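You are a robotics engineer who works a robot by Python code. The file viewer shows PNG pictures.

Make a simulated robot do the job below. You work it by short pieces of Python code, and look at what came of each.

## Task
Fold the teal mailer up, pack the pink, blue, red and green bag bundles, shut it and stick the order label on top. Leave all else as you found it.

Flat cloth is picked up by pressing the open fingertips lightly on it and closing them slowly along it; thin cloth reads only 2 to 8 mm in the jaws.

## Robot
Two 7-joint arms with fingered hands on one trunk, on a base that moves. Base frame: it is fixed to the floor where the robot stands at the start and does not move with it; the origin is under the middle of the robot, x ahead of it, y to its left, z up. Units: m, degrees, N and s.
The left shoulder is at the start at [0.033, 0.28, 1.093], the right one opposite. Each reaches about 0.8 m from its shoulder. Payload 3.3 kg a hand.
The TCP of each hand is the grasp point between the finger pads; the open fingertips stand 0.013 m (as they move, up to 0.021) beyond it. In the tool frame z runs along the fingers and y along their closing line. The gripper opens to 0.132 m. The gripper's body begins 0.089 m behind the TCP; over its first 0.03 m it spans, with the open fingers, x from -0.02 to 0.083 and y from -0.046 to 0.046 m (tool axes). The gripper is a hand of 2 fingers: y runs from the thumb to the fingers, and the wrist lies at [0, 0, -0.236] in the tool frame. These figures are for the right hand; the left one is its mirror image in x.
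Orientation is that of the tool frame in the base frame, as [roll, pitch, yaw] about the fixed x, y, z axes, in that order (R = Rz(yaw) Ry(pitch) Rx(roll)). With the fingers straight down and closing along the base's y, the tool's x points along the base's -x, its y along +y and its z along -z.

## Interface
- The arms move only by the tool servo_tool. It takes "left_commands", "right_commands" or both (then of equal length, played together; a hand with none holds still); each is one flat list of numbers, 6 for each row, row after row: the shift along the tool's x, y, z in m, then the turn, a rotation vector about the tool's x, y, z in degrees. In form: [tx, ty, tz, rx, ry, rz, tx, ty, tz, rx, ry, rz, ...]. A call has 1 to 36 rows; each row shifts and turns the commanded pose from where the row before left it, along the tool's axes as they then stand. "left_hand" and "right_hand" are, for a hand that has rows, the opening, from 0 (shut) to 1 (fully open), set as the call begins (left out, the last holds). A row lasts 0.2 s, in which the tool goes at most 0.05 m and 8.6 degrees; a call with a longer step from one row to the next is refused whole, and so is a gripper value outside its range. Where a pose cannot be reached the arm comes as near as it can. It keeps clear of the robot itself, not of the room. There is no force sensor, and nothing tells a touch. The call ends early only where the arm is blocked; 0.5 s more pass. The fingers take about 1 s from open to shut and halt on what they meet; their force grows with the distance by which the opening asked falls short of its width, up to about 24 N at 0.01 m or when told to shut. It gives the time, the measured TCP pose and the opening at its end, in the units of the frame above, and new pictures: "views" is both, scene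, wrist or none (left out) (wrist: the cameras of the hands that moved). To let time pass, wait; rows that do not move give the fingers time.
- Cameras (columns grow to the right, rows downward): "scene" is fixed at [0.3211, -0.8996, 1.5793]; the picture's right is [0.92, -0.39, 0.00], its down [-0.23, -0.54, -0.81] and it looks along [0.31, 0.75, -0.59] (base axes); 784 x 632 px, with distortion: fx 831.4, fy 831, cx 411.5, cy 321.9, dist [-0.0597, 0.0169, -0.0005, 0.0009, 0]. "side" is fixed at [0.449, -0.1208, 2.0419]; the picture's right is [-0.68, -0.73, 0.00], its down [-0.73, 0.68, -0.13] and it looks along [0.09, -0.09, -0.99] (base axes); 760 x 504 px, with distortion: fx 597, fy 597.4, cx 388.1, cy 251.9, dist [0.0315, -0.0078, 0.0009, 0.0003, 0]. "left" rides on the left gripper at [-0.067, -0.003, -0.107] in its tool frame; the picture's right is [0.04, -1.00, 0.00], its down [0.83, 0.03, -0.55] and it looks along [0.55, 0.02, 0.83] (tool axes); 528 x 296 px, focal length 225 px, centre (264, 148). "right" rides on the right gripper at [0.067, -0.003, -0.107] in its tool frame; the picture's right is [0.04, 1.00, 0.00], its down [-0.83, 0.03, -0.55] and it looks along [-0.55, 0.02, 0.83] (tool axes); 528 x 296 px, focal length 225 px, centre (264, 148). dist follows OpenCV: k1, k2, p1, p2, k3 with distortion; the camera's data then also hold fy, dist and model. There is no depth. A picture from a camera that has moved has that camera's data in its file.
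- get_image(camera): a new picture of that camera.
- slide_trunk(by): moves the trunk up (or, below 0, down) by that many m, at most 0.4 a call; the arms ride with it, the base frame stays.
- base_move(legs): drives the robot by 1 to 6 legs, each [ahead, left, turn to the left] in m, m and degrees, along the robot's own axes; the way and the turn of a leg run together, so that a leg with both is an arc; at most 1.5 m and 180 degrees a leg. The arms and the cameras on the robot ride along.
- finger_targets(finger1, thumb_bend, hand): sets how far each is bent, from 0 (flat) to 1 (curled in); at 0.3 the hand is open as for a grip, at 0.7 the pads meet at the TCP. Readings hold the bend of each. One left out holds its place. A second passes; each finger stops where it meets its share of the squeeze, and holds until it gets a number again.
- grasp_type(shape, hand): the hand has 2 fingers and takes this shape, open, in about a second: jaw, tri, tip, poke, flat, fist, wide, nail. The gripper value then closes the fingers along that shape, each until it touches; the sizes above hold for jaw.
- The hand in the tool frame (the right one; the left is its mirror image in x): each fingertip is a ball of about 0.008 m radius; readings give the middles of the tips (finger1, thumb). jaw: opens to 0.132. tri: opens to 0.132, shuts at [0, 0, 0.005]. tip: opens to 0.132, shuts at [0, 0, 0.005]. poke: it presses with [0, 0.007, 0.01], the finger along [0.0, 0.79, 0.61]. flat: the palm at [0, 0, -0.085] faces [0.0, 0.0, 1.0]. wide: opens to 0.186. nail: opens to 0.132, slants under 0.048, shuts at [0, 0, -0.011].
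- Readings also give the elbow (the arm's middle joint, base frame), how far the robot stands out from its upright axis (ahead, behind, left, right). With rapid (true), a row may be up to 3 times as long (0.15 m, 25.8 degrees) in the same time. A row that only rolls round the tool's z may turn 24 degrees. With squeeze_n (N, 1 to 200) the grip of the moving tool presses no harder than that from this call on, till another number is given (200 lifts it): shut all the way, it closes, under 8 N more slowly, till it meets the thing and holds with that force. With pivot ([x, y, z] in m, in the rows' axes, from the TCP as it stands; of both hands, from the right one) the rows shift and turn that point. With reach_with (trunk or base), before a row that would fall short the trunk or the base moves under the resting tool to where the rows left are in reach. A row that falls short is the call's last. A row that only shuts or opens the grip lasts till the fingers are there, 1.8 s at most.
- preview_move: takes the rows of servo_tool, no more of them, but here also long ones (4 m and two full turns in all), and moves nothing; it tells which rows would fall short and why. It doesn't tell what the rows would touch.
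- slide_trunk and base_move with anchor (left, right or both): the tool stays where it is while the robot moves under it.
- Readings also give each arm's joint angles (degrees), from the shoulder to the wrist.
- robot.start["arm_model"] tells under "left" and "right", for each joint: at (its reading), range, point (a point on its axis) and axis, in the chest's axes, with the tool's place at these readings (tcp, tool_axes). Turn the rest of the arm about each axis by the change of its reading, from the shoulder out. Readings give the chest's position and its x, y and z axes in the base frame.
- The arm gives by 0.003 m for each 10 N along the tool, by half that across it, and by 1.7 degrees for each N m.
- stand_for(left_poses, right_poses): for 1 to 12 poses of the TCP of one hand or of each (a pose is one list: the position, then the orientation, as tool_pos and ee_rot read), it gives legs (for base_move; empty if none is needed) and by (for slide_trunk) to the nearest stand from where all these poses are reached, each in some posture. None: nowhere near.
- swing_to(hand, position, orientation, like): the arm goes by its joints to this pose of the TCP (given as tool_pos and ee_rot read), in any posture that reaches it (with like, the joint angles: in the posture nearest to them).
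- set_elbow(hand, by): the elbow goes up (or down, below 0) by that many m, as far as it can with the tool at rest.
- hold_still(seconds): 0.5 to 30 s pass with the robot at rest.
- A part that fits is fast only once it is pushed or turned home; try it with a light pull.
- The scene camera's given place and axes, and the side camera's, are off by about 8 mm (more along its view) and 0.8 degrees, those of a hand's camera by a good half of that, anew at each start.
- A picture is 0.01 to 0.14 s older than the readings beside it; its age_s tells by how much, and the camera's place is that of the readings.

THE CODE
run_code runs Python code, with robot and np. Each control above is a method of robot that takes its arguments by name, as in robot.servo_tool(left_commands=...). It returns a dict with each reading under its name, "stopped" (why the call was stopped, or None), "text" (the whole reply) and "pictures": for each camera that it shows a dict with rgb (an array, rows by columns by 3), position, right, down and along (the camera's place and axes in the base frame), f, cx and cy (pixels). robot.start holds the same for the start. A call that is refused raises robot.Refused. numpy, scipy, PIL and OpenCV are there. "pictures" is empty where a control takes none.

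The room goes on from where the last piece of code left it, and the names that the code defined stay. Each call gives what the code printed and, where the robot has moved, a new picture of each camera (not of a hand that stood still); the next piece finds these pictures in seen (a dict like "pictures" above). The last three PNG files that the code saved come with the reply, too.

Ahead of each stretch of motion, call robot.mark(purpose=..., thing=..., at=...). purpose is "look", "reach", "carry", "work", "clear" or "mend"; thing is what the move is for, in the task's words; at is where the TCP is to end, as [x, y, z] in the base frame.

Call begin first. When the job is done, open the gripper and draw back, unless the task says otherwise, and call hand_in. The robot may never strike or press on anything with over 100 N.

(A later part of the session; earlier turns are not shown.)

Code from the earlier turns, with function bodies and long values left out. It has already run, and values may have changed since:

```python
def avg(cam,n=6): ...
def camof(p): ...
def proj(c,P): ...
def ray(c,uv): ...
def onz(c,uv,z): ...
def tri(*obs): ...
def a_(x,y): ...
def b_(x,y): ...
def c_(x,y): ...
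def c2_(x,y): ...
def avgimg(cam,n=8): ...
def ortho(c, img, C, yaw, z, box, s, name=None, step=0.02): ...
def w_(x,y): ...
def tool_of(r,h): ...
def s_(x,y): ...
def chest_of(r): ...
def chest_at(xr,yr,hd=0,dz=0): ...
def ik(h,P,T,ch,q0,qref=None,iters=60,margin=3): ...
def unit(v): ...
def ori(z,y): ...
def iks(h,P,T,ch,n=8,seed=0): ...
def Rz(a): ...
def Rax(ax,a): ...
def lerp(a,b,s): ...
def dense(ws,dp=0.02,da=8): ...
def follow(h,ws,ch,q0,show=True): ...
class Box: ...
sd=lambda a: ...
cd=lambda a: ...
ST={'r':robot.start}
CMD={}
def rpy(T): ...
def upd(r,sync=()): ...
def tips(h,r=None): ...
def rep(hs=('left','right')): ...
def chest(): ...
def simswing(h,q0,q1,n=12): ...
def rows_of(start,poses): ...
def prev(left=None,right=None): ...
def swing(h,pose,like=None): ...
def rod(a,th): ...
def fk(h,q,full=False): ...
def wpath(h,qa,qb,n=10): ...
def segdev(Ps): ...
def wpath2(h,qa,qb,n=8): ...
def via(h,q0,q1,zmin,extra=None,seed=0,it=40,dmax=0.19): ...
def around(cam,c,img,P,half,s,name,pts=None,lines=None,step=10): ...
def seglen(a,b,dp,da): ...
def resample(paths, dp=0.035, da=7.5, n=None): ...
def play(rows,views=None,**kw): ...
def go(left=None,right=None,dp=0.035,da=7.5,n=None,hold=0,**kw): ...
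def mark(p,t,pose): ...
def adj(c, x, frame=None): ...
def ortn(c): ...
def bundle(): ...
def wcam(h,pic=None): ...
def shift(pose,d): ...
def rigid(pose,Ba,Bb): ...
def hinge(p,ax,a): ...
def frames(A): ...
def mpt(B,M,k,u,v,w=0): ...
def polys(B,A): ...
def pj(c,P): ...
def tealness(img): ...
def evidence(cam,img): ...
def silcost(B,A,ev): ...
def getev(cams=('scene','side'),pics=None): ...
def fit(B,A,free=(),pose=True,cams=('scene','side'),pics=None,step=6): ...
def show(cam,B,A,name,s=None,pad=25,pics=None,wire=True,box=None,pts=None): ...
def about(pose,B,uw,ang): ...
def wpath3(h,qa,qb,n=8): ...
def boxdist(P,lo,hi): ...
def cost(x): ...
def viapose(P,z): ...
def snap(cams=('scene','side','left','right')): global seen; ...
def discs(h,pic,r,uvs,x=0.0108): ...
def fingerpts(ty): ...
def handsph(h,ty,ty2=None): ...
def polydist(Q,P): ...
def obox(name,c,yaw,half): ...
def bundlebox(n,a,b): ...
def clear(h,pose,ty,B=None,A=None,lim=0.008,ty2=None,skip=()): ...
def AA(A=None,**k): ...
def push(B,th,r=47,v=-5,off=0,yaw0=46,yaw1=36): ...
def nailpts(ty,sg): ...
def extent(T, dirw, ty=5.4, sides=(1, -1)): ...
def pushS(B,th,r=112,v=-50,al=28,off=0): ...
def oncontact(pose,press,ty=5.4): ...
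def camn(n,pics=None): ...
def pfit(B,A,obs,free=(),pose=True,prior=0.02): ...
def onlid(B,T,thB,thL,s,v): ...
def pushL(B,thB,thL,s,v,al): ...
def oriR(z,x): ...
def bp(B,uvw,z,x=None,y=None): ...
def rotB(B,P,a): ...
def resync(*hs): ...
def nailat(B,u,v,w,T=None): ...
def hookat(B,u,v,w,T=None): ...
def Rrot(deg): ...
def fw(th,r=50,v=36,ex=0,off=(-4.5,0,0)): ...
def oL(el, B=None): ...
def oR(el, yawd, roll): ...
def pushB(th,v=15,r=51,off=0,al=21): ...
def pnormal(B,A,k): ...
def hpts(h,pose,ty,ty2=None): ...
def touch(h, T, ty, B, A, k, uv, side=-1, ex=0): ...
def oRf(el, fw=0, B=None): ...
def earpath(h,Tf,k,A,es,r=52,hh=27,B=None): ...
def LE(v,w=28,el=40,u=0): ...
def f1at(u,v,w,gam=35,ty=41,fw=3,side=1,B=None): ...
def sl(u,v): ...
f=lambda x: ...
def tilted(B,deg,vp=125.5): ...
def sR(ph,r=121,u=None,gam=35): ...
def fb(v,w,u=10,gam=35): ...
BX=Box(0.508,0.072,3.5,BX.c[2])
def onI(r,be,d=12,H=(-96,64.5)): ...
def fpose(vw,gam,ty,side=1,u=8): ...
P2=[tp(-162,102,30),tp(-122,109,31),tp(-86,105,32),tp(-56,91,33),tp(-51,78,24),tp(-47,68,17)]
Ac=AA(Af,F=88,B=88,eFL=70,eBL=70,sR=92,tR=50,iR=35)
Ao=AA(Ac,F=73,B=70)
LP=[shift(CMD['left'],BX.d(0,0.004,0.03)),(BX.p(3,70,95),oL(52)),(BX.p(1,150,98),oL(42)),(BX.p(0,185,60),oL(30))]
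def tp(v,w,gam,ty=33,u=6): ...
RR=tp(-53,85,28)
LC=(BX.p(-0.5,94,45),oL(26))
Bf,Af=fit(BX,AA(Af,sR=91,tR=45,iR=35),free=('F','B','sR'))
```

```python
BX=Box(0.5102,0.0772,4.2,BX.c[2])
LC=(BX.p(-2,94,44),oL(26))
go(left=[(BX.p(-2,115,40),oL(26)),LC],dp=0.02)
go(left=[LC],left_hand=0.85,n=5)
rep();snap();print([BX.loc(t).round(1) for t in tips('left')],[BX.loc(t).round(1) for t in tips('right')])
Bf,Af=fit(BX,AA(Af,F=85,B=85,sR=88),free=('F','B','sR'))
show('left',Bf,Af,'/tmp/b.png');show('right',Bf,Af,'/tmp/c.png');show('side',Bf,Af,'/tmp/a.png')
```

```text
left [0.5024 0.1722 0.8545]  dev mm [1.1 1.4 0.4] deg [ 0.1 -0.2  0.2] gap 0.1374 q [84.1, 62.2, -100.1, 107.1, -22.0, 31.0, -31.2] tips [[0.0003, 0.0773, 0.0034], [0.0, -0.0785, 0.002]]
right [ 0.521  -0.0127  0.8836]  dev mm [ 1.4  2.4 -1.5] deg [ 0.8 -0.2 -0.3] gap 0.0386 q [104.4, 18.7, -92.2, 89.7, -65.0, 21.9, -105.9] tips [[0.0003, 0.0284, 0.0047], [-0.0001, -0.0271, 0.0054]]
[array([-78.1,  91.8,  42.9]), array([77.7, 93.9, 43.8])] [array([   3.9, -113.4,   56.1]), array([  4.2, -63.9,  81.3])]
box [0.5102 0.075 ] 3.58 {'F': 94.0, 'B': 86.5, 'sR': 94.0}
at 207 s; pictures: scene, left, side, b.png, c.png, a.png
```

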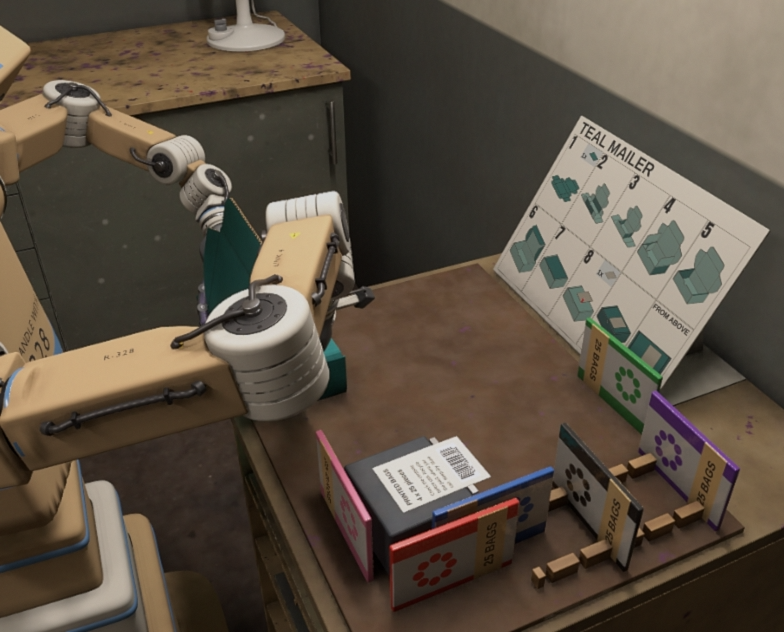

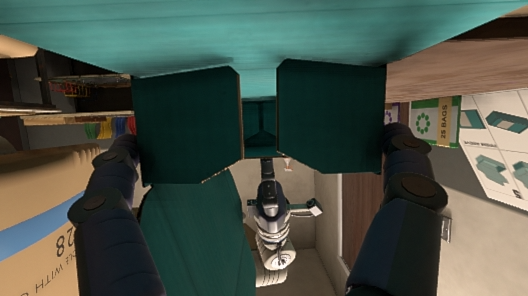

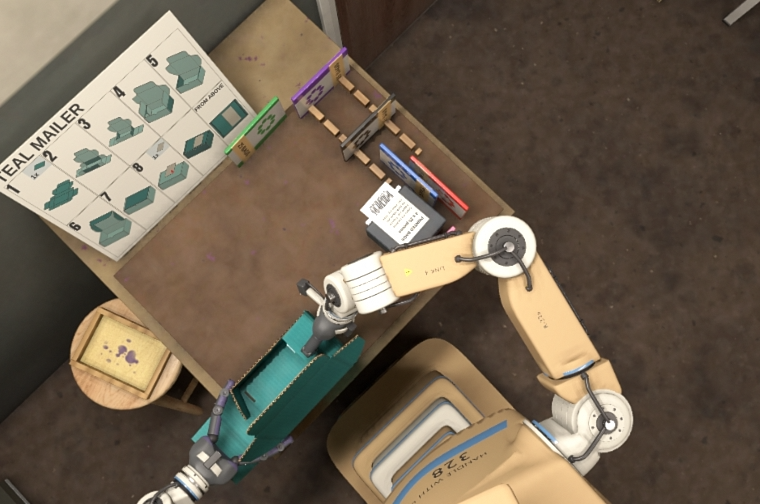

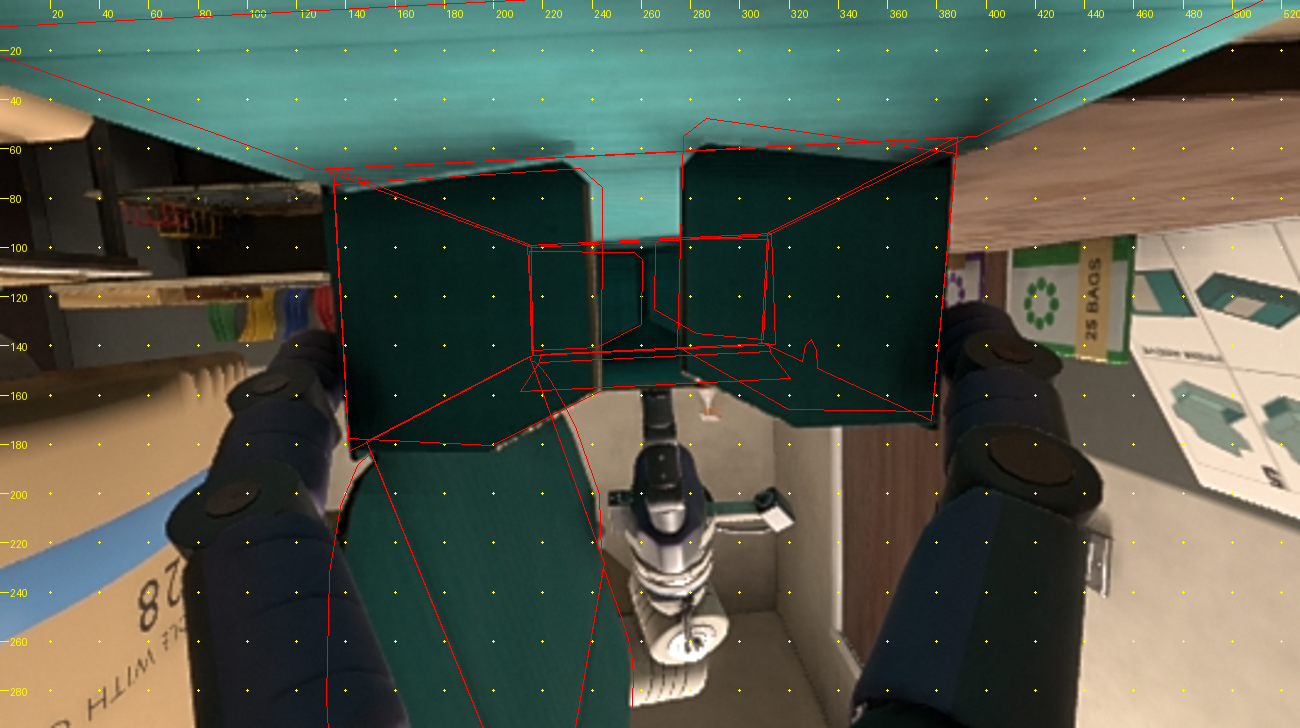

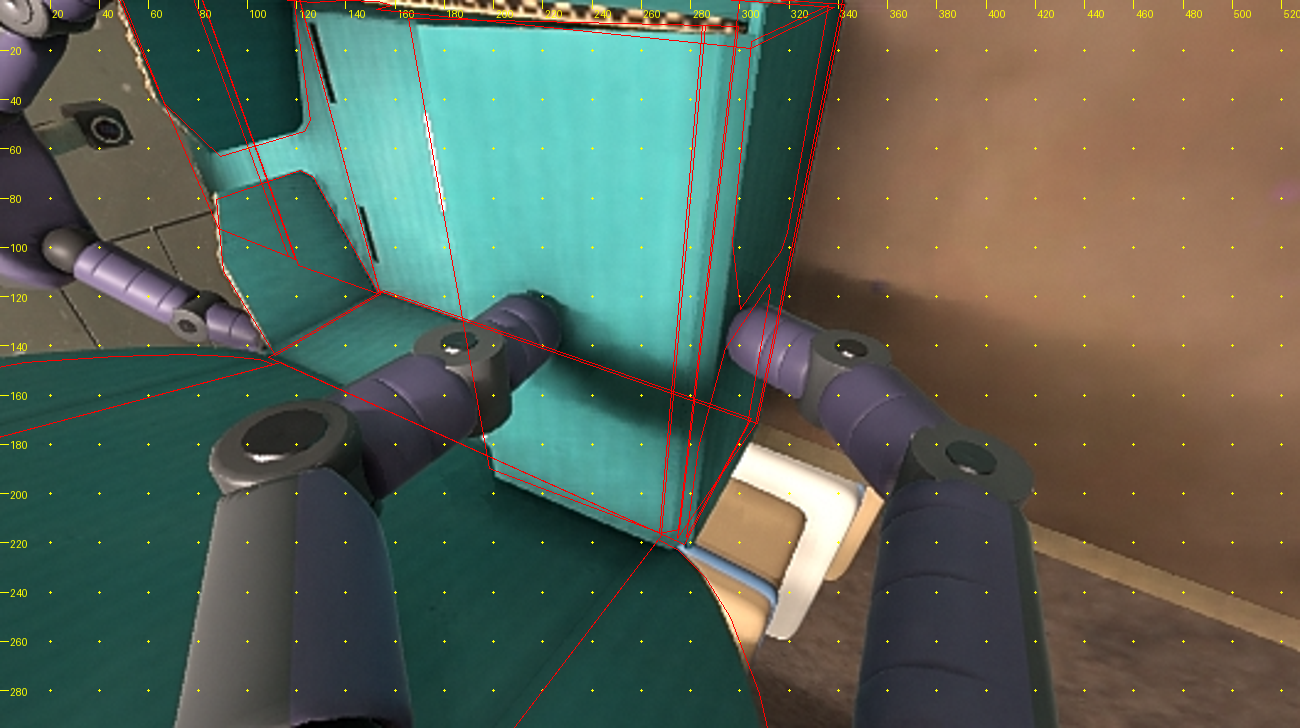

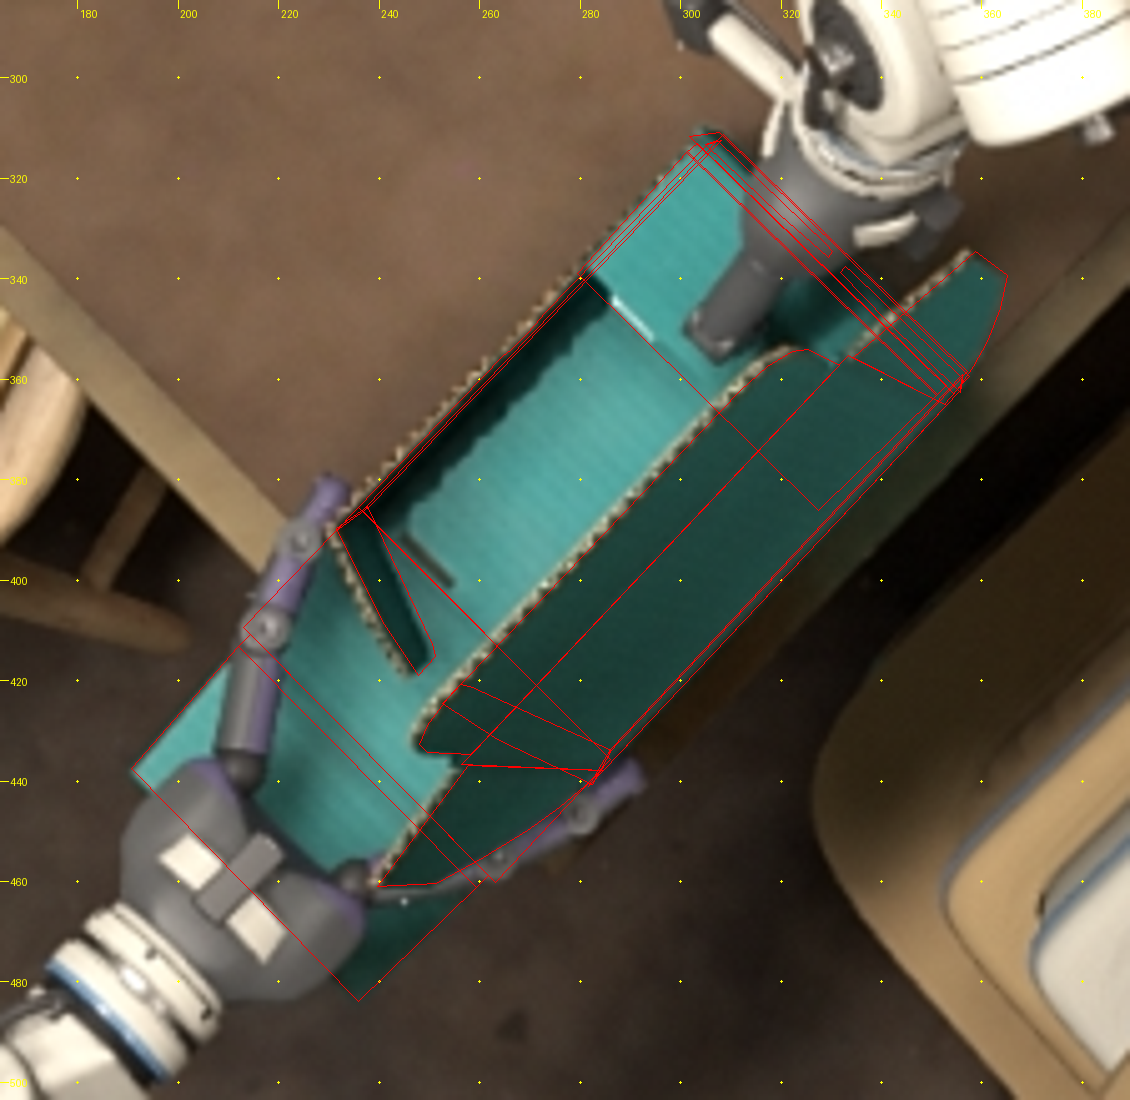

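```python
BX=Box(0.5102,0.0757,3.8,BX.c[2])
print([BX.loc(t).round(1) for t in tips('right')])
def tp(v,w,gam,ty=27.3,u=4): return f1at(u-1,v-2.5,w+1.2,gam-0.9,ty,side=-1,fw=5)
go(left=[shift(LC,BX.d(0.001,0,0))],left_hand=0.875,n=2)
rep()
P3=[tp(-60,74,20),tp(-58,59,11),tp(-57.5,44,4),tp(-57.5,27,0)]
mark('work','teal mailer right inner wall',P3[-1])
go(right=P3[:2],dp=0.006,da=4)
rep();snap();print([BX.loc(t).round(1) for t in tips('right')])
Af=AA(Af,F=88,B=88,sR=90,tR=65,iR=45)
show('left',BX,Af,'/tmp/b.png');show('right',BX,Af,'/tmp/c.png')
```

```text
[array([   4.8, -111.9,   56.1]), array([  4.8, -62.4,  81.3])]
left [0.5016 0.1723 0.854 ]  dev mm [-0.7  1.4 -0.1] deg [ 0.1 -0.  -0.1] gap 0.1647 q [84.0, 62.0, -100.1, 106.9, -22.0, 31.2, -31.2] tips [[0.0007, 0.089, -0.0048], [-0.0002, -0.0891, -0.0048]]
right [ 0.5209 -0.0126  0.8836]  dev mm [ 1.3  2.5 -1.5] deg [ 0.8 -0.2 -0.3] gap 0.0387 q [104.5, 18.6, -92.2, 89.7, -65.0, 21.9, -105.8] tips [[0.0003, 0.0284, 0.0047], [-0.0001, -0.0271, 0.0054]]
left [0.5025 0.172  0.8547]  dev mm [0.2 1.1 0.6] deg [ 0.1 -0.  -0.1] gap 0.1648 q [87.2, 61.8, -103.5, 107.4, -20.2, 31.4, -29.8] tips [[0.0007, 0.089, -0.0048], [-0.0002, -0.0891, -0.0048]]
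right [ 0.5203 -0.0098  0.8696]  dev mm [ 0.8  2.3 -0.8] deg [ 1.   0.1 -0.1] gap 0.0381 q [113.7, 0.7, -105.3, 75.2, -70.4, 31.2, -105.7] tips [[0.0003, 0.0284, 0.0047], [0.0001, -0.0257, 0.0038]]
[array([   4.3, -113. ,   49.4]), array([  4.2, -60. ,  60.7])]
at 210 s; pictures: scene, right, left, side, b.png, c.png
```

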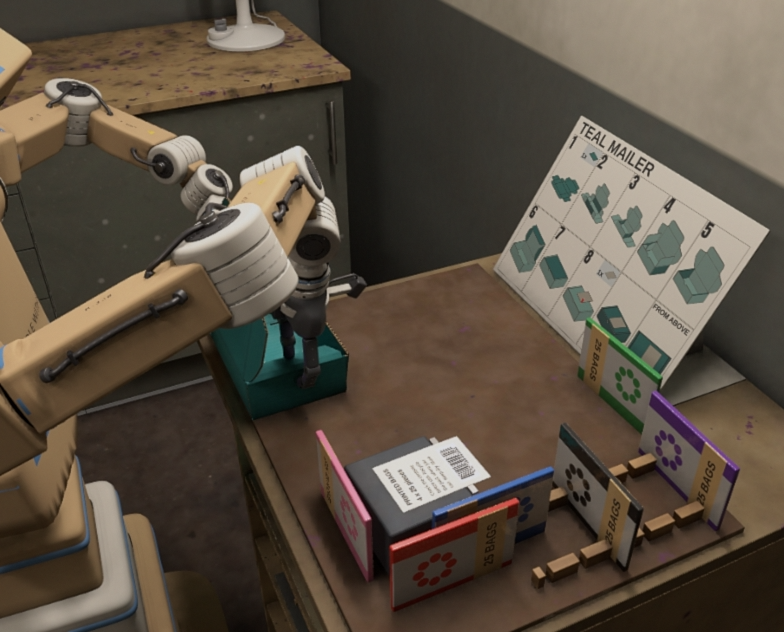

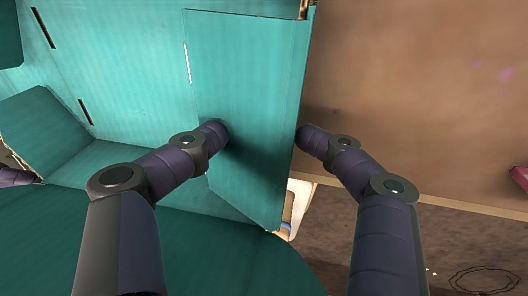

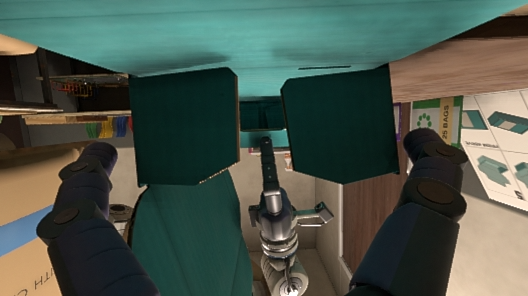

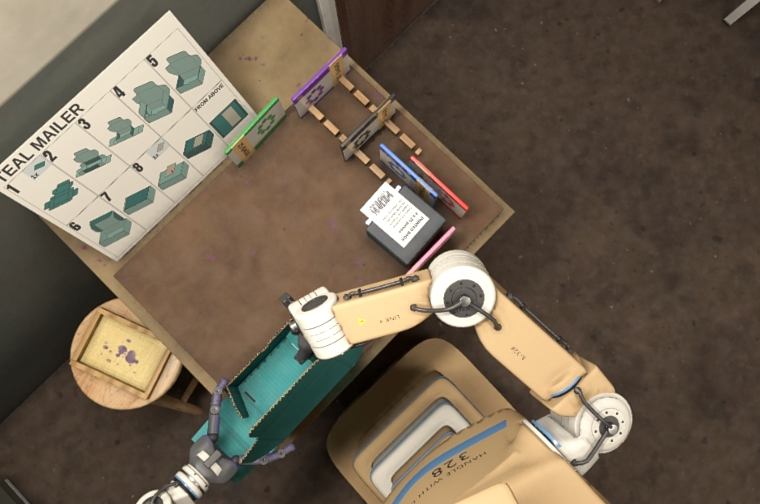

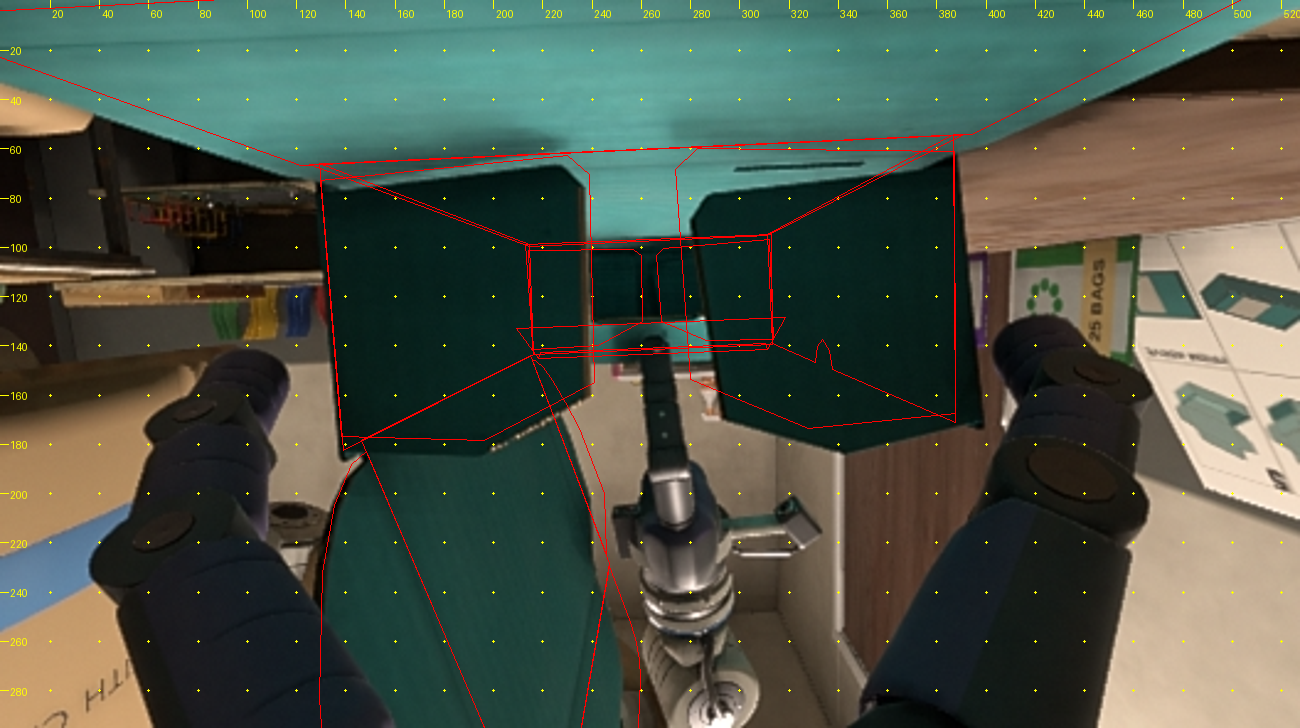

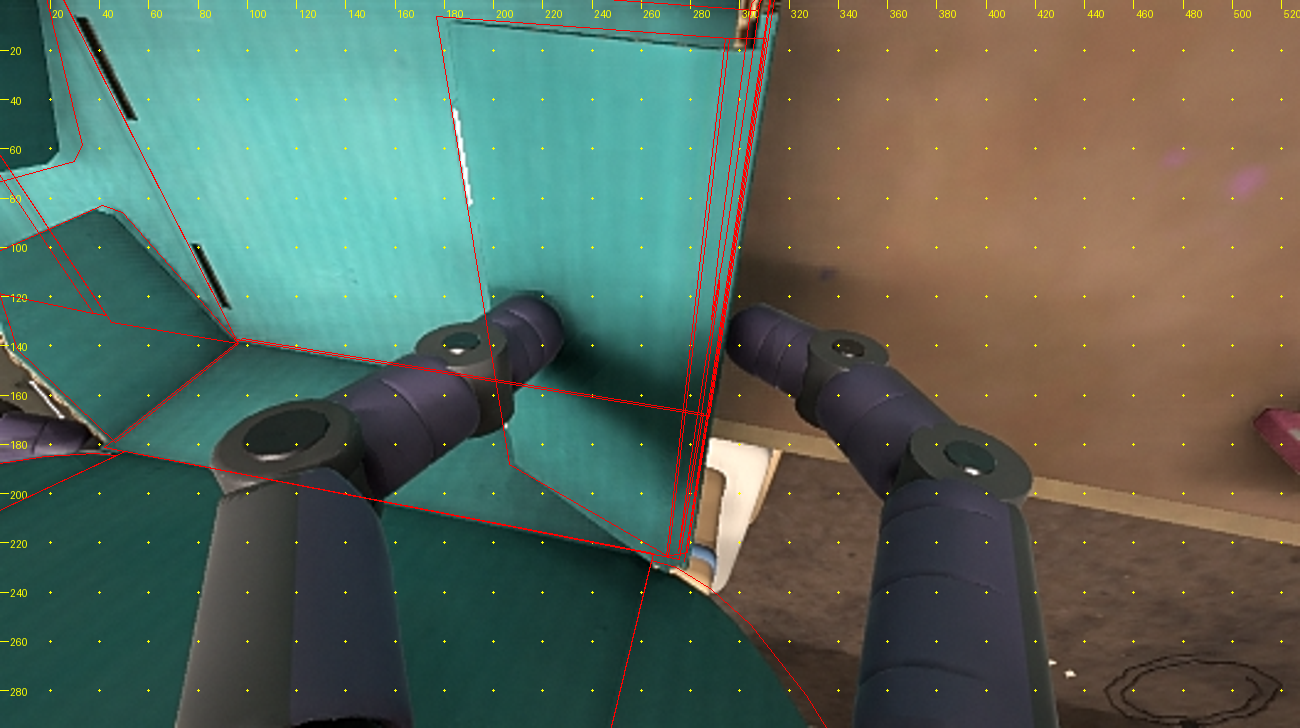

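```python
Ac=AA(Af,F=88.5,B=88.5)
for v0 in np.arange(95,70,-0.5):
    nm,Q,r=hpts('left',(BX.p(0,v0,44),oL(26)),89);Pq=polys(BX,Ac)
    g=np.min([polydist(Q,Pq[k]-pnormal(BX,Ac,k)*0.0009)-r-0.0009 for k in ('F','B','eFL','eBL')],0)
    if g.min()<=0: break
print(v0,BX.loc(tool_of(ST['r'],'left')[0]),clear('left',(BX.p(0,v0,44),oL(26)),89,BX,Ac,0.008,skip=('F','B','eFL','eBL')))
LC2=(BX.p(-1.2,v0-1,43.5),oL(26))
go(left=[LC2]*3,right=[CMD['right']]+P3[2:],dp=[0.005,0.006,0.006],da=4)
rep();snap();print([BX.loc(t).round(1) for t in tips('right')])
Af=AA(Af,F=88,B=88,sR=90,tR=80,iR=63)
show('left',BX,Af,'/tmp/b.png');show('right',BX,Af,'/tmp/c.png')
```

```text
82.0 [-1.3009 96.5986 44.6   ] ['dL/fmid 4']
left [0.5032 0.1566 0.8536]  dev mm [-0.4  0.2  0. ] deg [ 0.1 -0.   0.3] gap 0.1647 q [86.0, 59.6, -103.0, 107.5, -19.4, 29.0, -29.1] tips [[0.0007, 0.089, -0.0048], [0.0004, -0.0895, -0.0053]]
right [ 0.5197 -0.0072  0.843 ]  dev mm [ 0.3  3.9 -0.7] deg [ 0.9  0.1 -0.1] gap 0.04 q [114.7, -13.3, -116.6, 64.4, -71.4, 36.5, -105.9] tips [[0.0003, 0.0284, 0.0047], [0.0002, -0.0267, 0.0041]]
[array([   3.8, -111.7,   28.2]), array([  3.9, -56.6,  28.8])]
at 212 s; pictures: scene, right, left, side, b.png, c.png
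```

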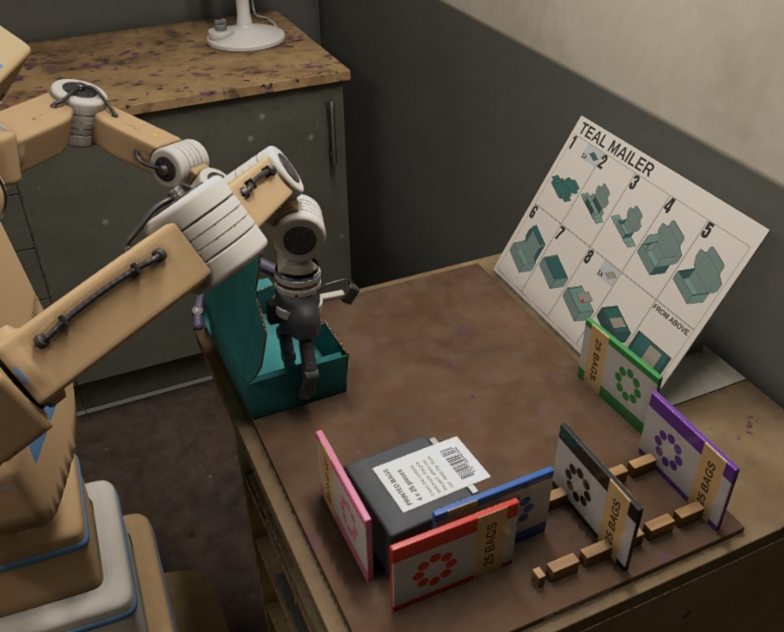

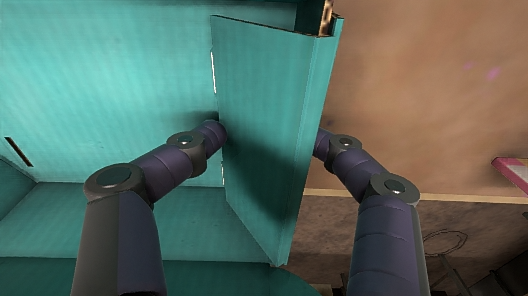

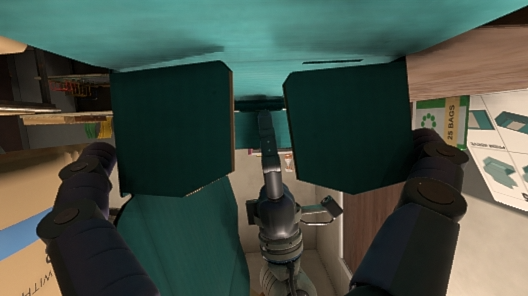

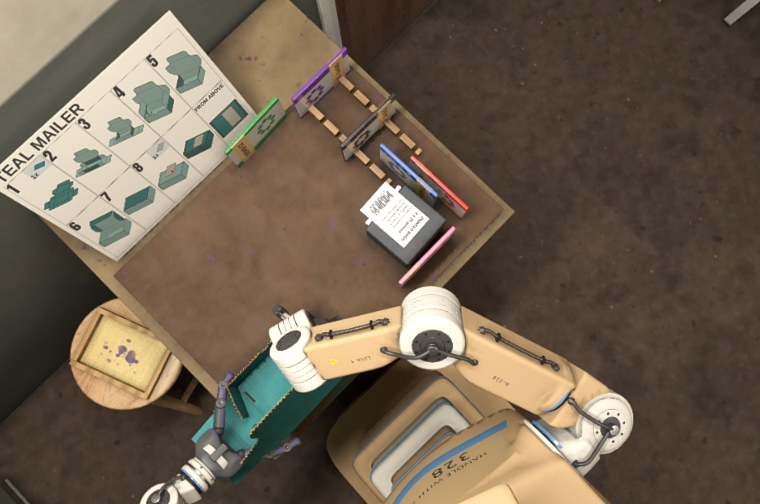

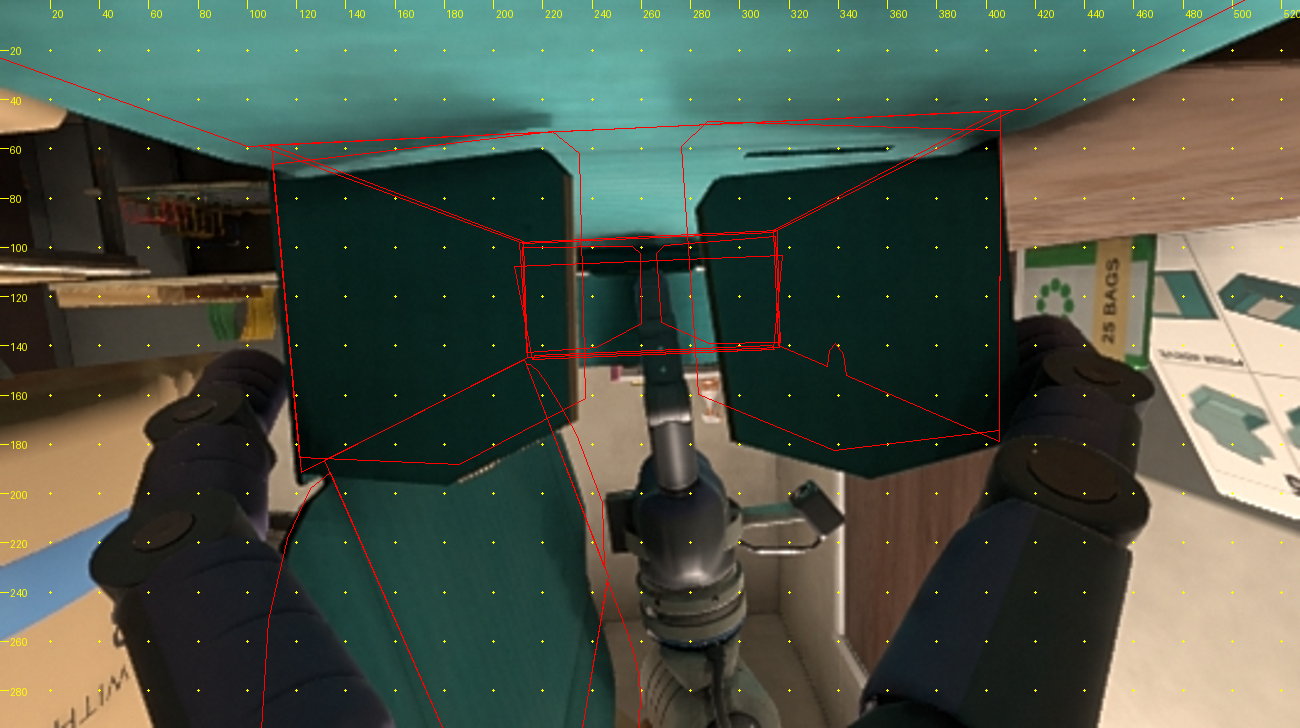

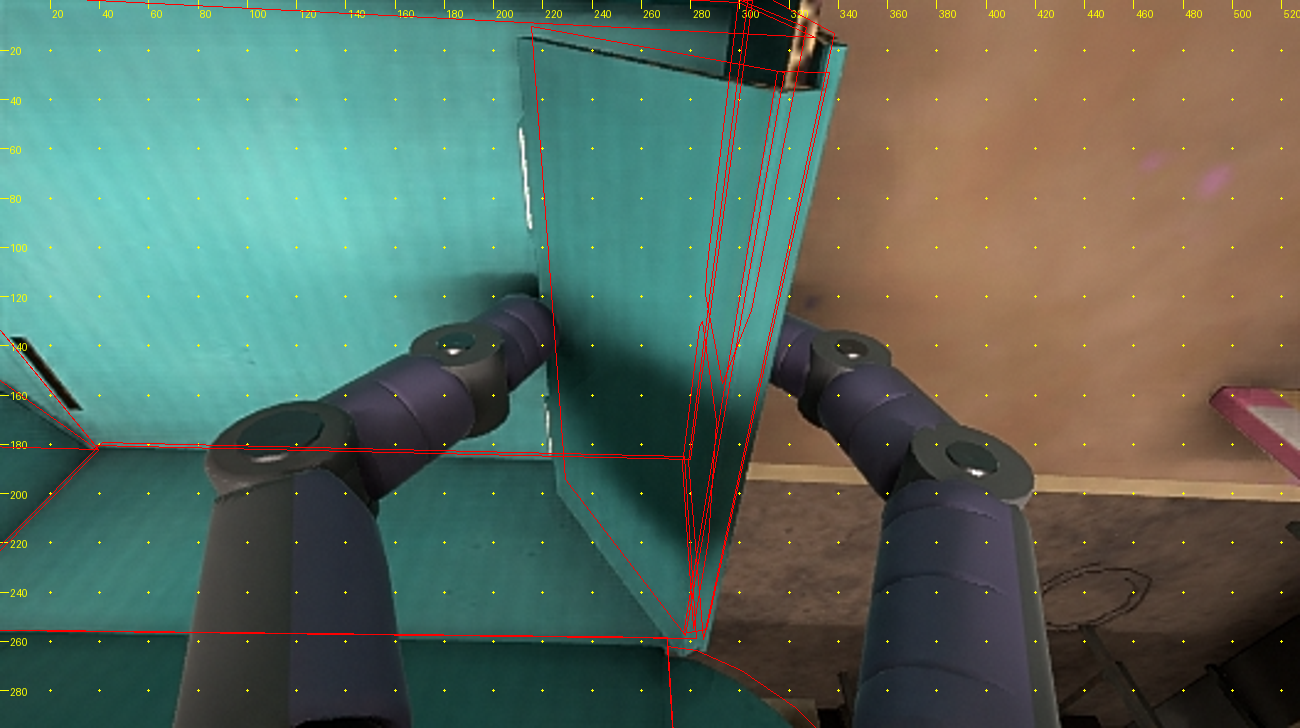

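```python
PC=shift(CMD['right'],BX.d(0,-0.016,-0.003))
mark('work','teal mailer right tabs',PC)
go(right=[PC],right_hand=0.0,n=5,hold=3)
rep();snap();print([BX.loc(t).round(1) for t in tips('right')])
Af=AA(Af,F=85,B=88,sR=90,tR=90,iR=90)
show('left',BX,Af,'/tmp/b.png',box=(200,70,340,170));show('right',BX,Af,'/tmp/c.png',wire=False)
```

```text
left [0.5047 0.1555 0.8528]  dev mm [ 1.1 -0.9 -0.8] deg [ 0.  -0.   0.2] gap 0.1624 q [86.0, 59.5, -103.0, 107.1, -19.5, 29.4, -29.2] tips [[0.0007, 0.089, -0.0048], [0.0008, -0.0902, -0.0049]]
right [ 0.5207 -0.023   0.839 ]  dev mm [ 0.2  4.1 -1.7] deg [ 0.8  0.1 -0.1] gap 0.0119 q [114.4, -9.8, -115.8, 68.5, -71.2, 34.2, -105.4] tips [[-0.0005, 0.0098, 0.0028], [0.0002, -0.0105, 0.0035]]
[array([   3.2, -109. ,   26.2]), array([  3.8, -88.7,  25.4])]
at 214 s; pictures: scene, right, side, b.png, c.png
```

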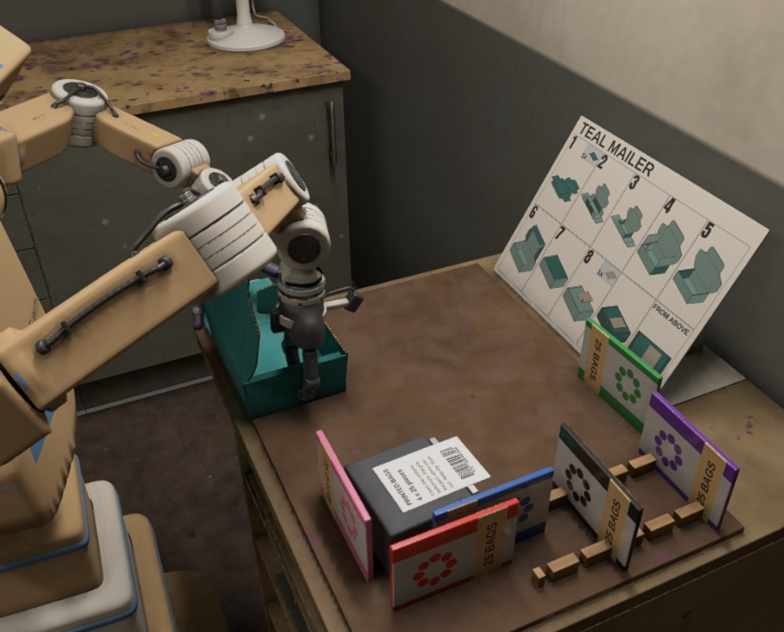

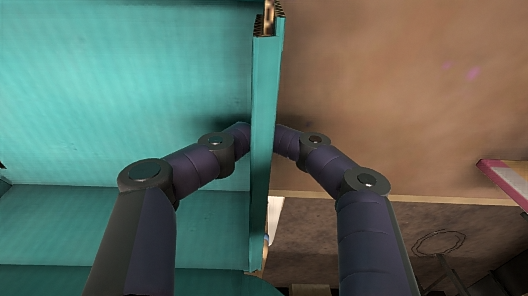

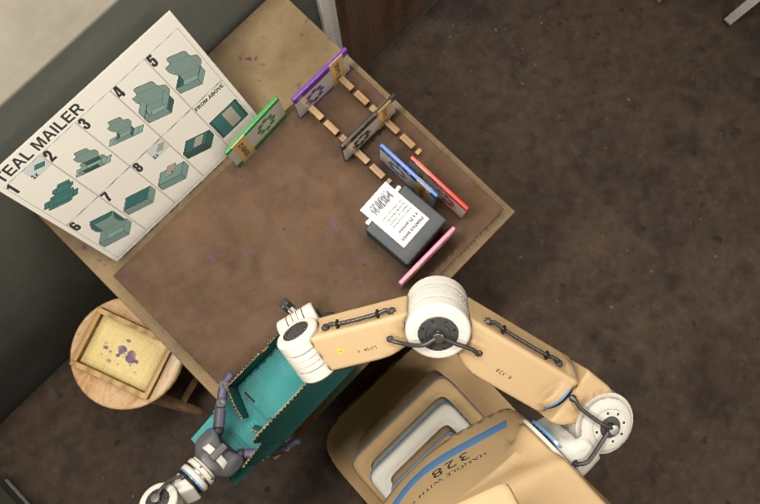

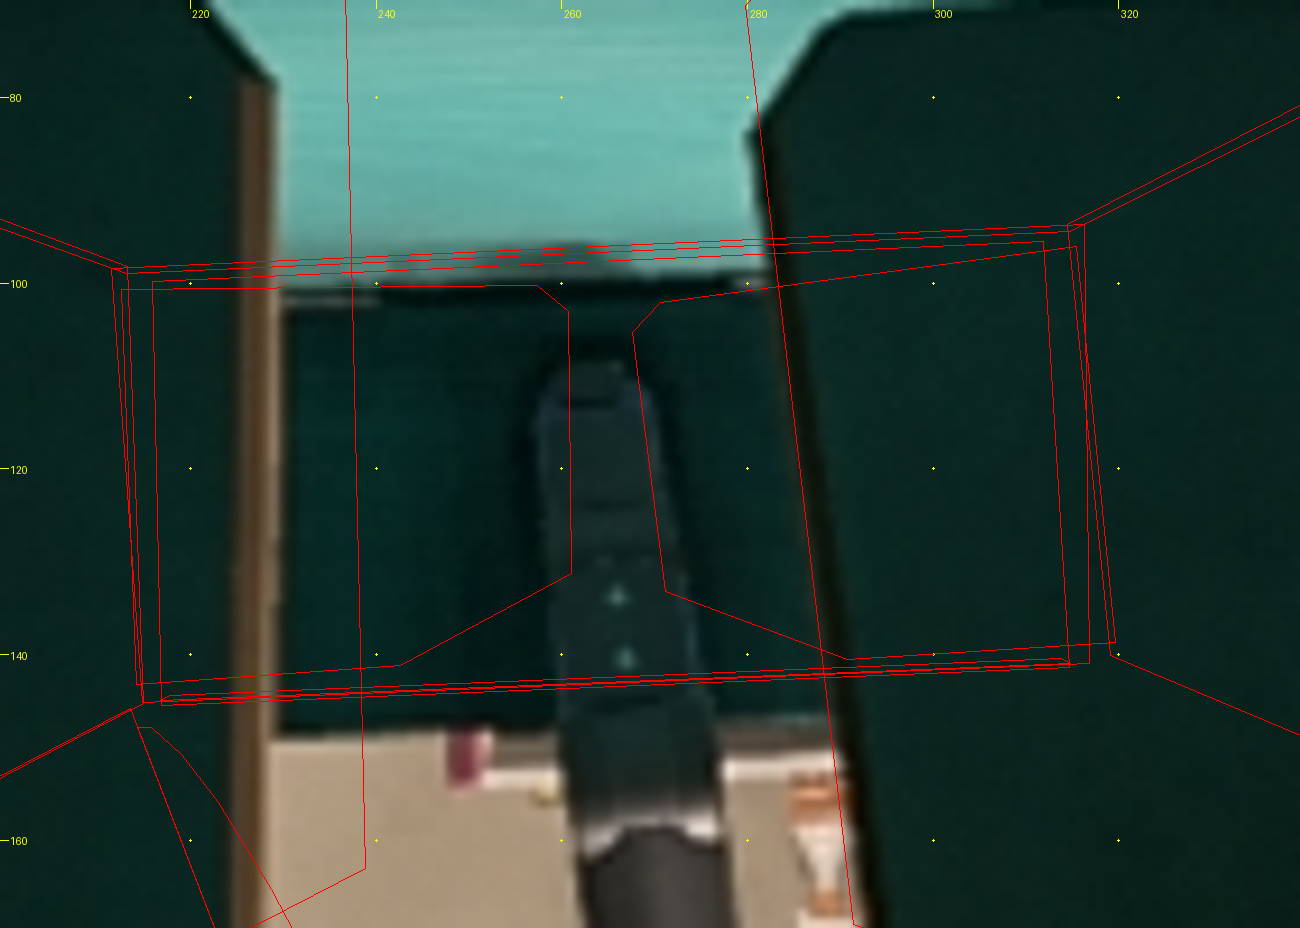

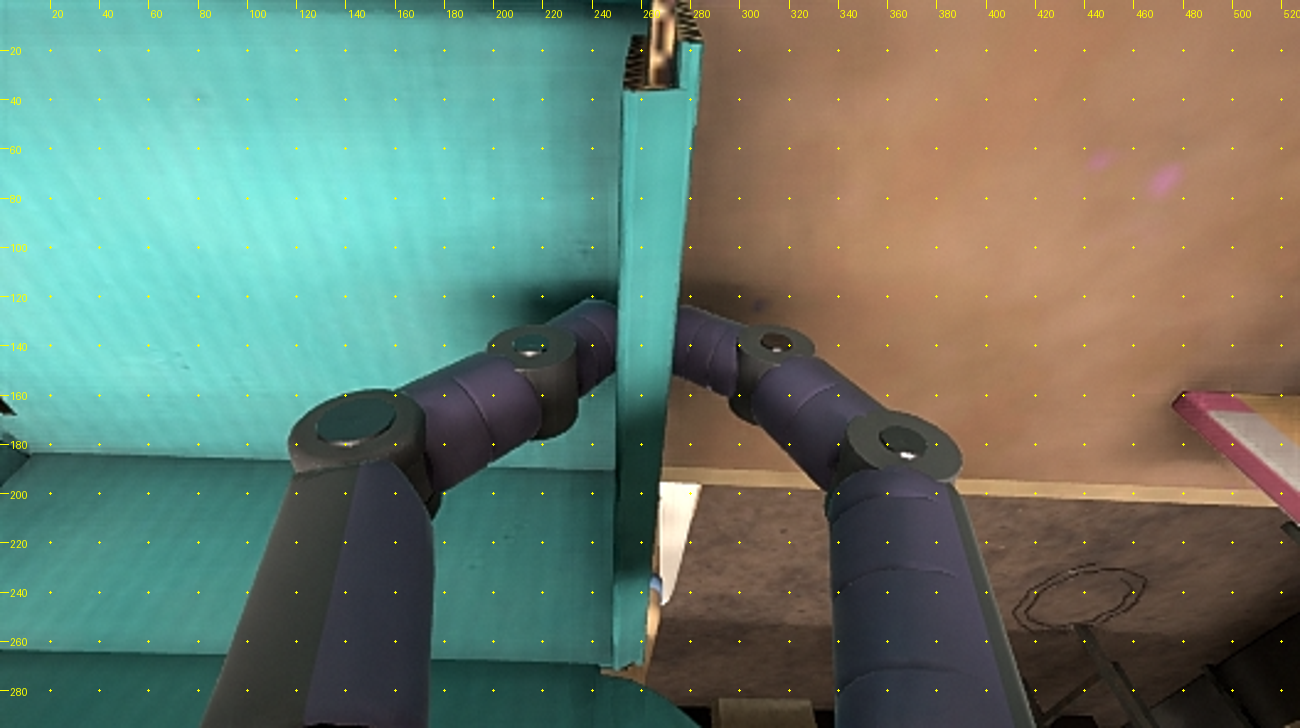

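```python
print([k for k in ST['r'] if not k.startswith(('left','right'))]);print(ST['r']['text'][-400:])
PD=shift(CMD['right'],BX.d(0,-0.0015,-0.009))
go(right=[PD],n=4,hold=1)
rep();snap();print([BX.loc(t).round(1) for t in tips('right')]);print(ST['r']['text'][-300:])
show('left',BX,Af,'/tmp/b.png',box=(200,70,340,170),wire=False);show('right',BX,Af,'/tmp/c.png',wire=False)
```

```text
['stopped', 'text', 'clock', 'trunk travel left (down, up)', 'robot x, y, heading', 'stands out', 'chest position', 'chest axes', 'pictures']
, -115.8, 68.5, -71.2, 34.2, -105.4]
right_elbow: [0.407, -0.1842, 1.1828]
right joints allow a turn about the tool's z of: [280.0, -80.0]
trunk travel left (down, up): [-0.376, 0.385]
robot x, y, heading: [0.1025, 0.0175, -0.3]
stands out: [0.515, 0.302, 0.587, 0.338]
chest position: [0.1252, 0.0211, 1.0948]
chest axes: [[0.9978, 0.0024, -0.0665], [-0.0025, 1.0, -0.0018], [0.0665, 0.002, 0.9978]]
left [0.5042 0.1553 0.8526]  dev mm [ 0.6 -1.1 -1. ] deg [0.  0.  0.1] gap 0.164 q [85.9, 59.2, -103.1, 106.7, -19.5, 29.7, -29.2] tips [[0.0007, 0.089, -0.0048], [0.0008, -0.0902, -0.0049]]
right [ 0.5212 -0.0234  0.8369]  dev mm [0.6 5.2 5.2] deg [ 1.  -0.1 -0. ] gap 0.014 q [114.0, -9.6, -116.1, 68.3, -70.8, 33.9, -105.6] tips [[-0.0002, 0.0099, 0.0023], [0.0006, -0.0092, 0.0012]]
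[array([   4. , -109.5,   24.5]), array([  4.9, -90.4,  25.6])]
n about the tool's z of: [280.0, -80.0]
trunk travel left (down, up): [-0.376, 0.385]
robot x, y, heading: [0.1025, 0.0175, -0.3]
stands out: [0.516, 0.302, 0.587, 0.338]
chest position: [0.1235, 0.0213, 1.0959]
chest axes: [[0.9979, 0.0024, -0.065], [-0.0026, 1.0, -0.0021], [0.065, 0.0023, 0.9979]]
at 216 s; pictures: scene, side, b.png, c.png
```

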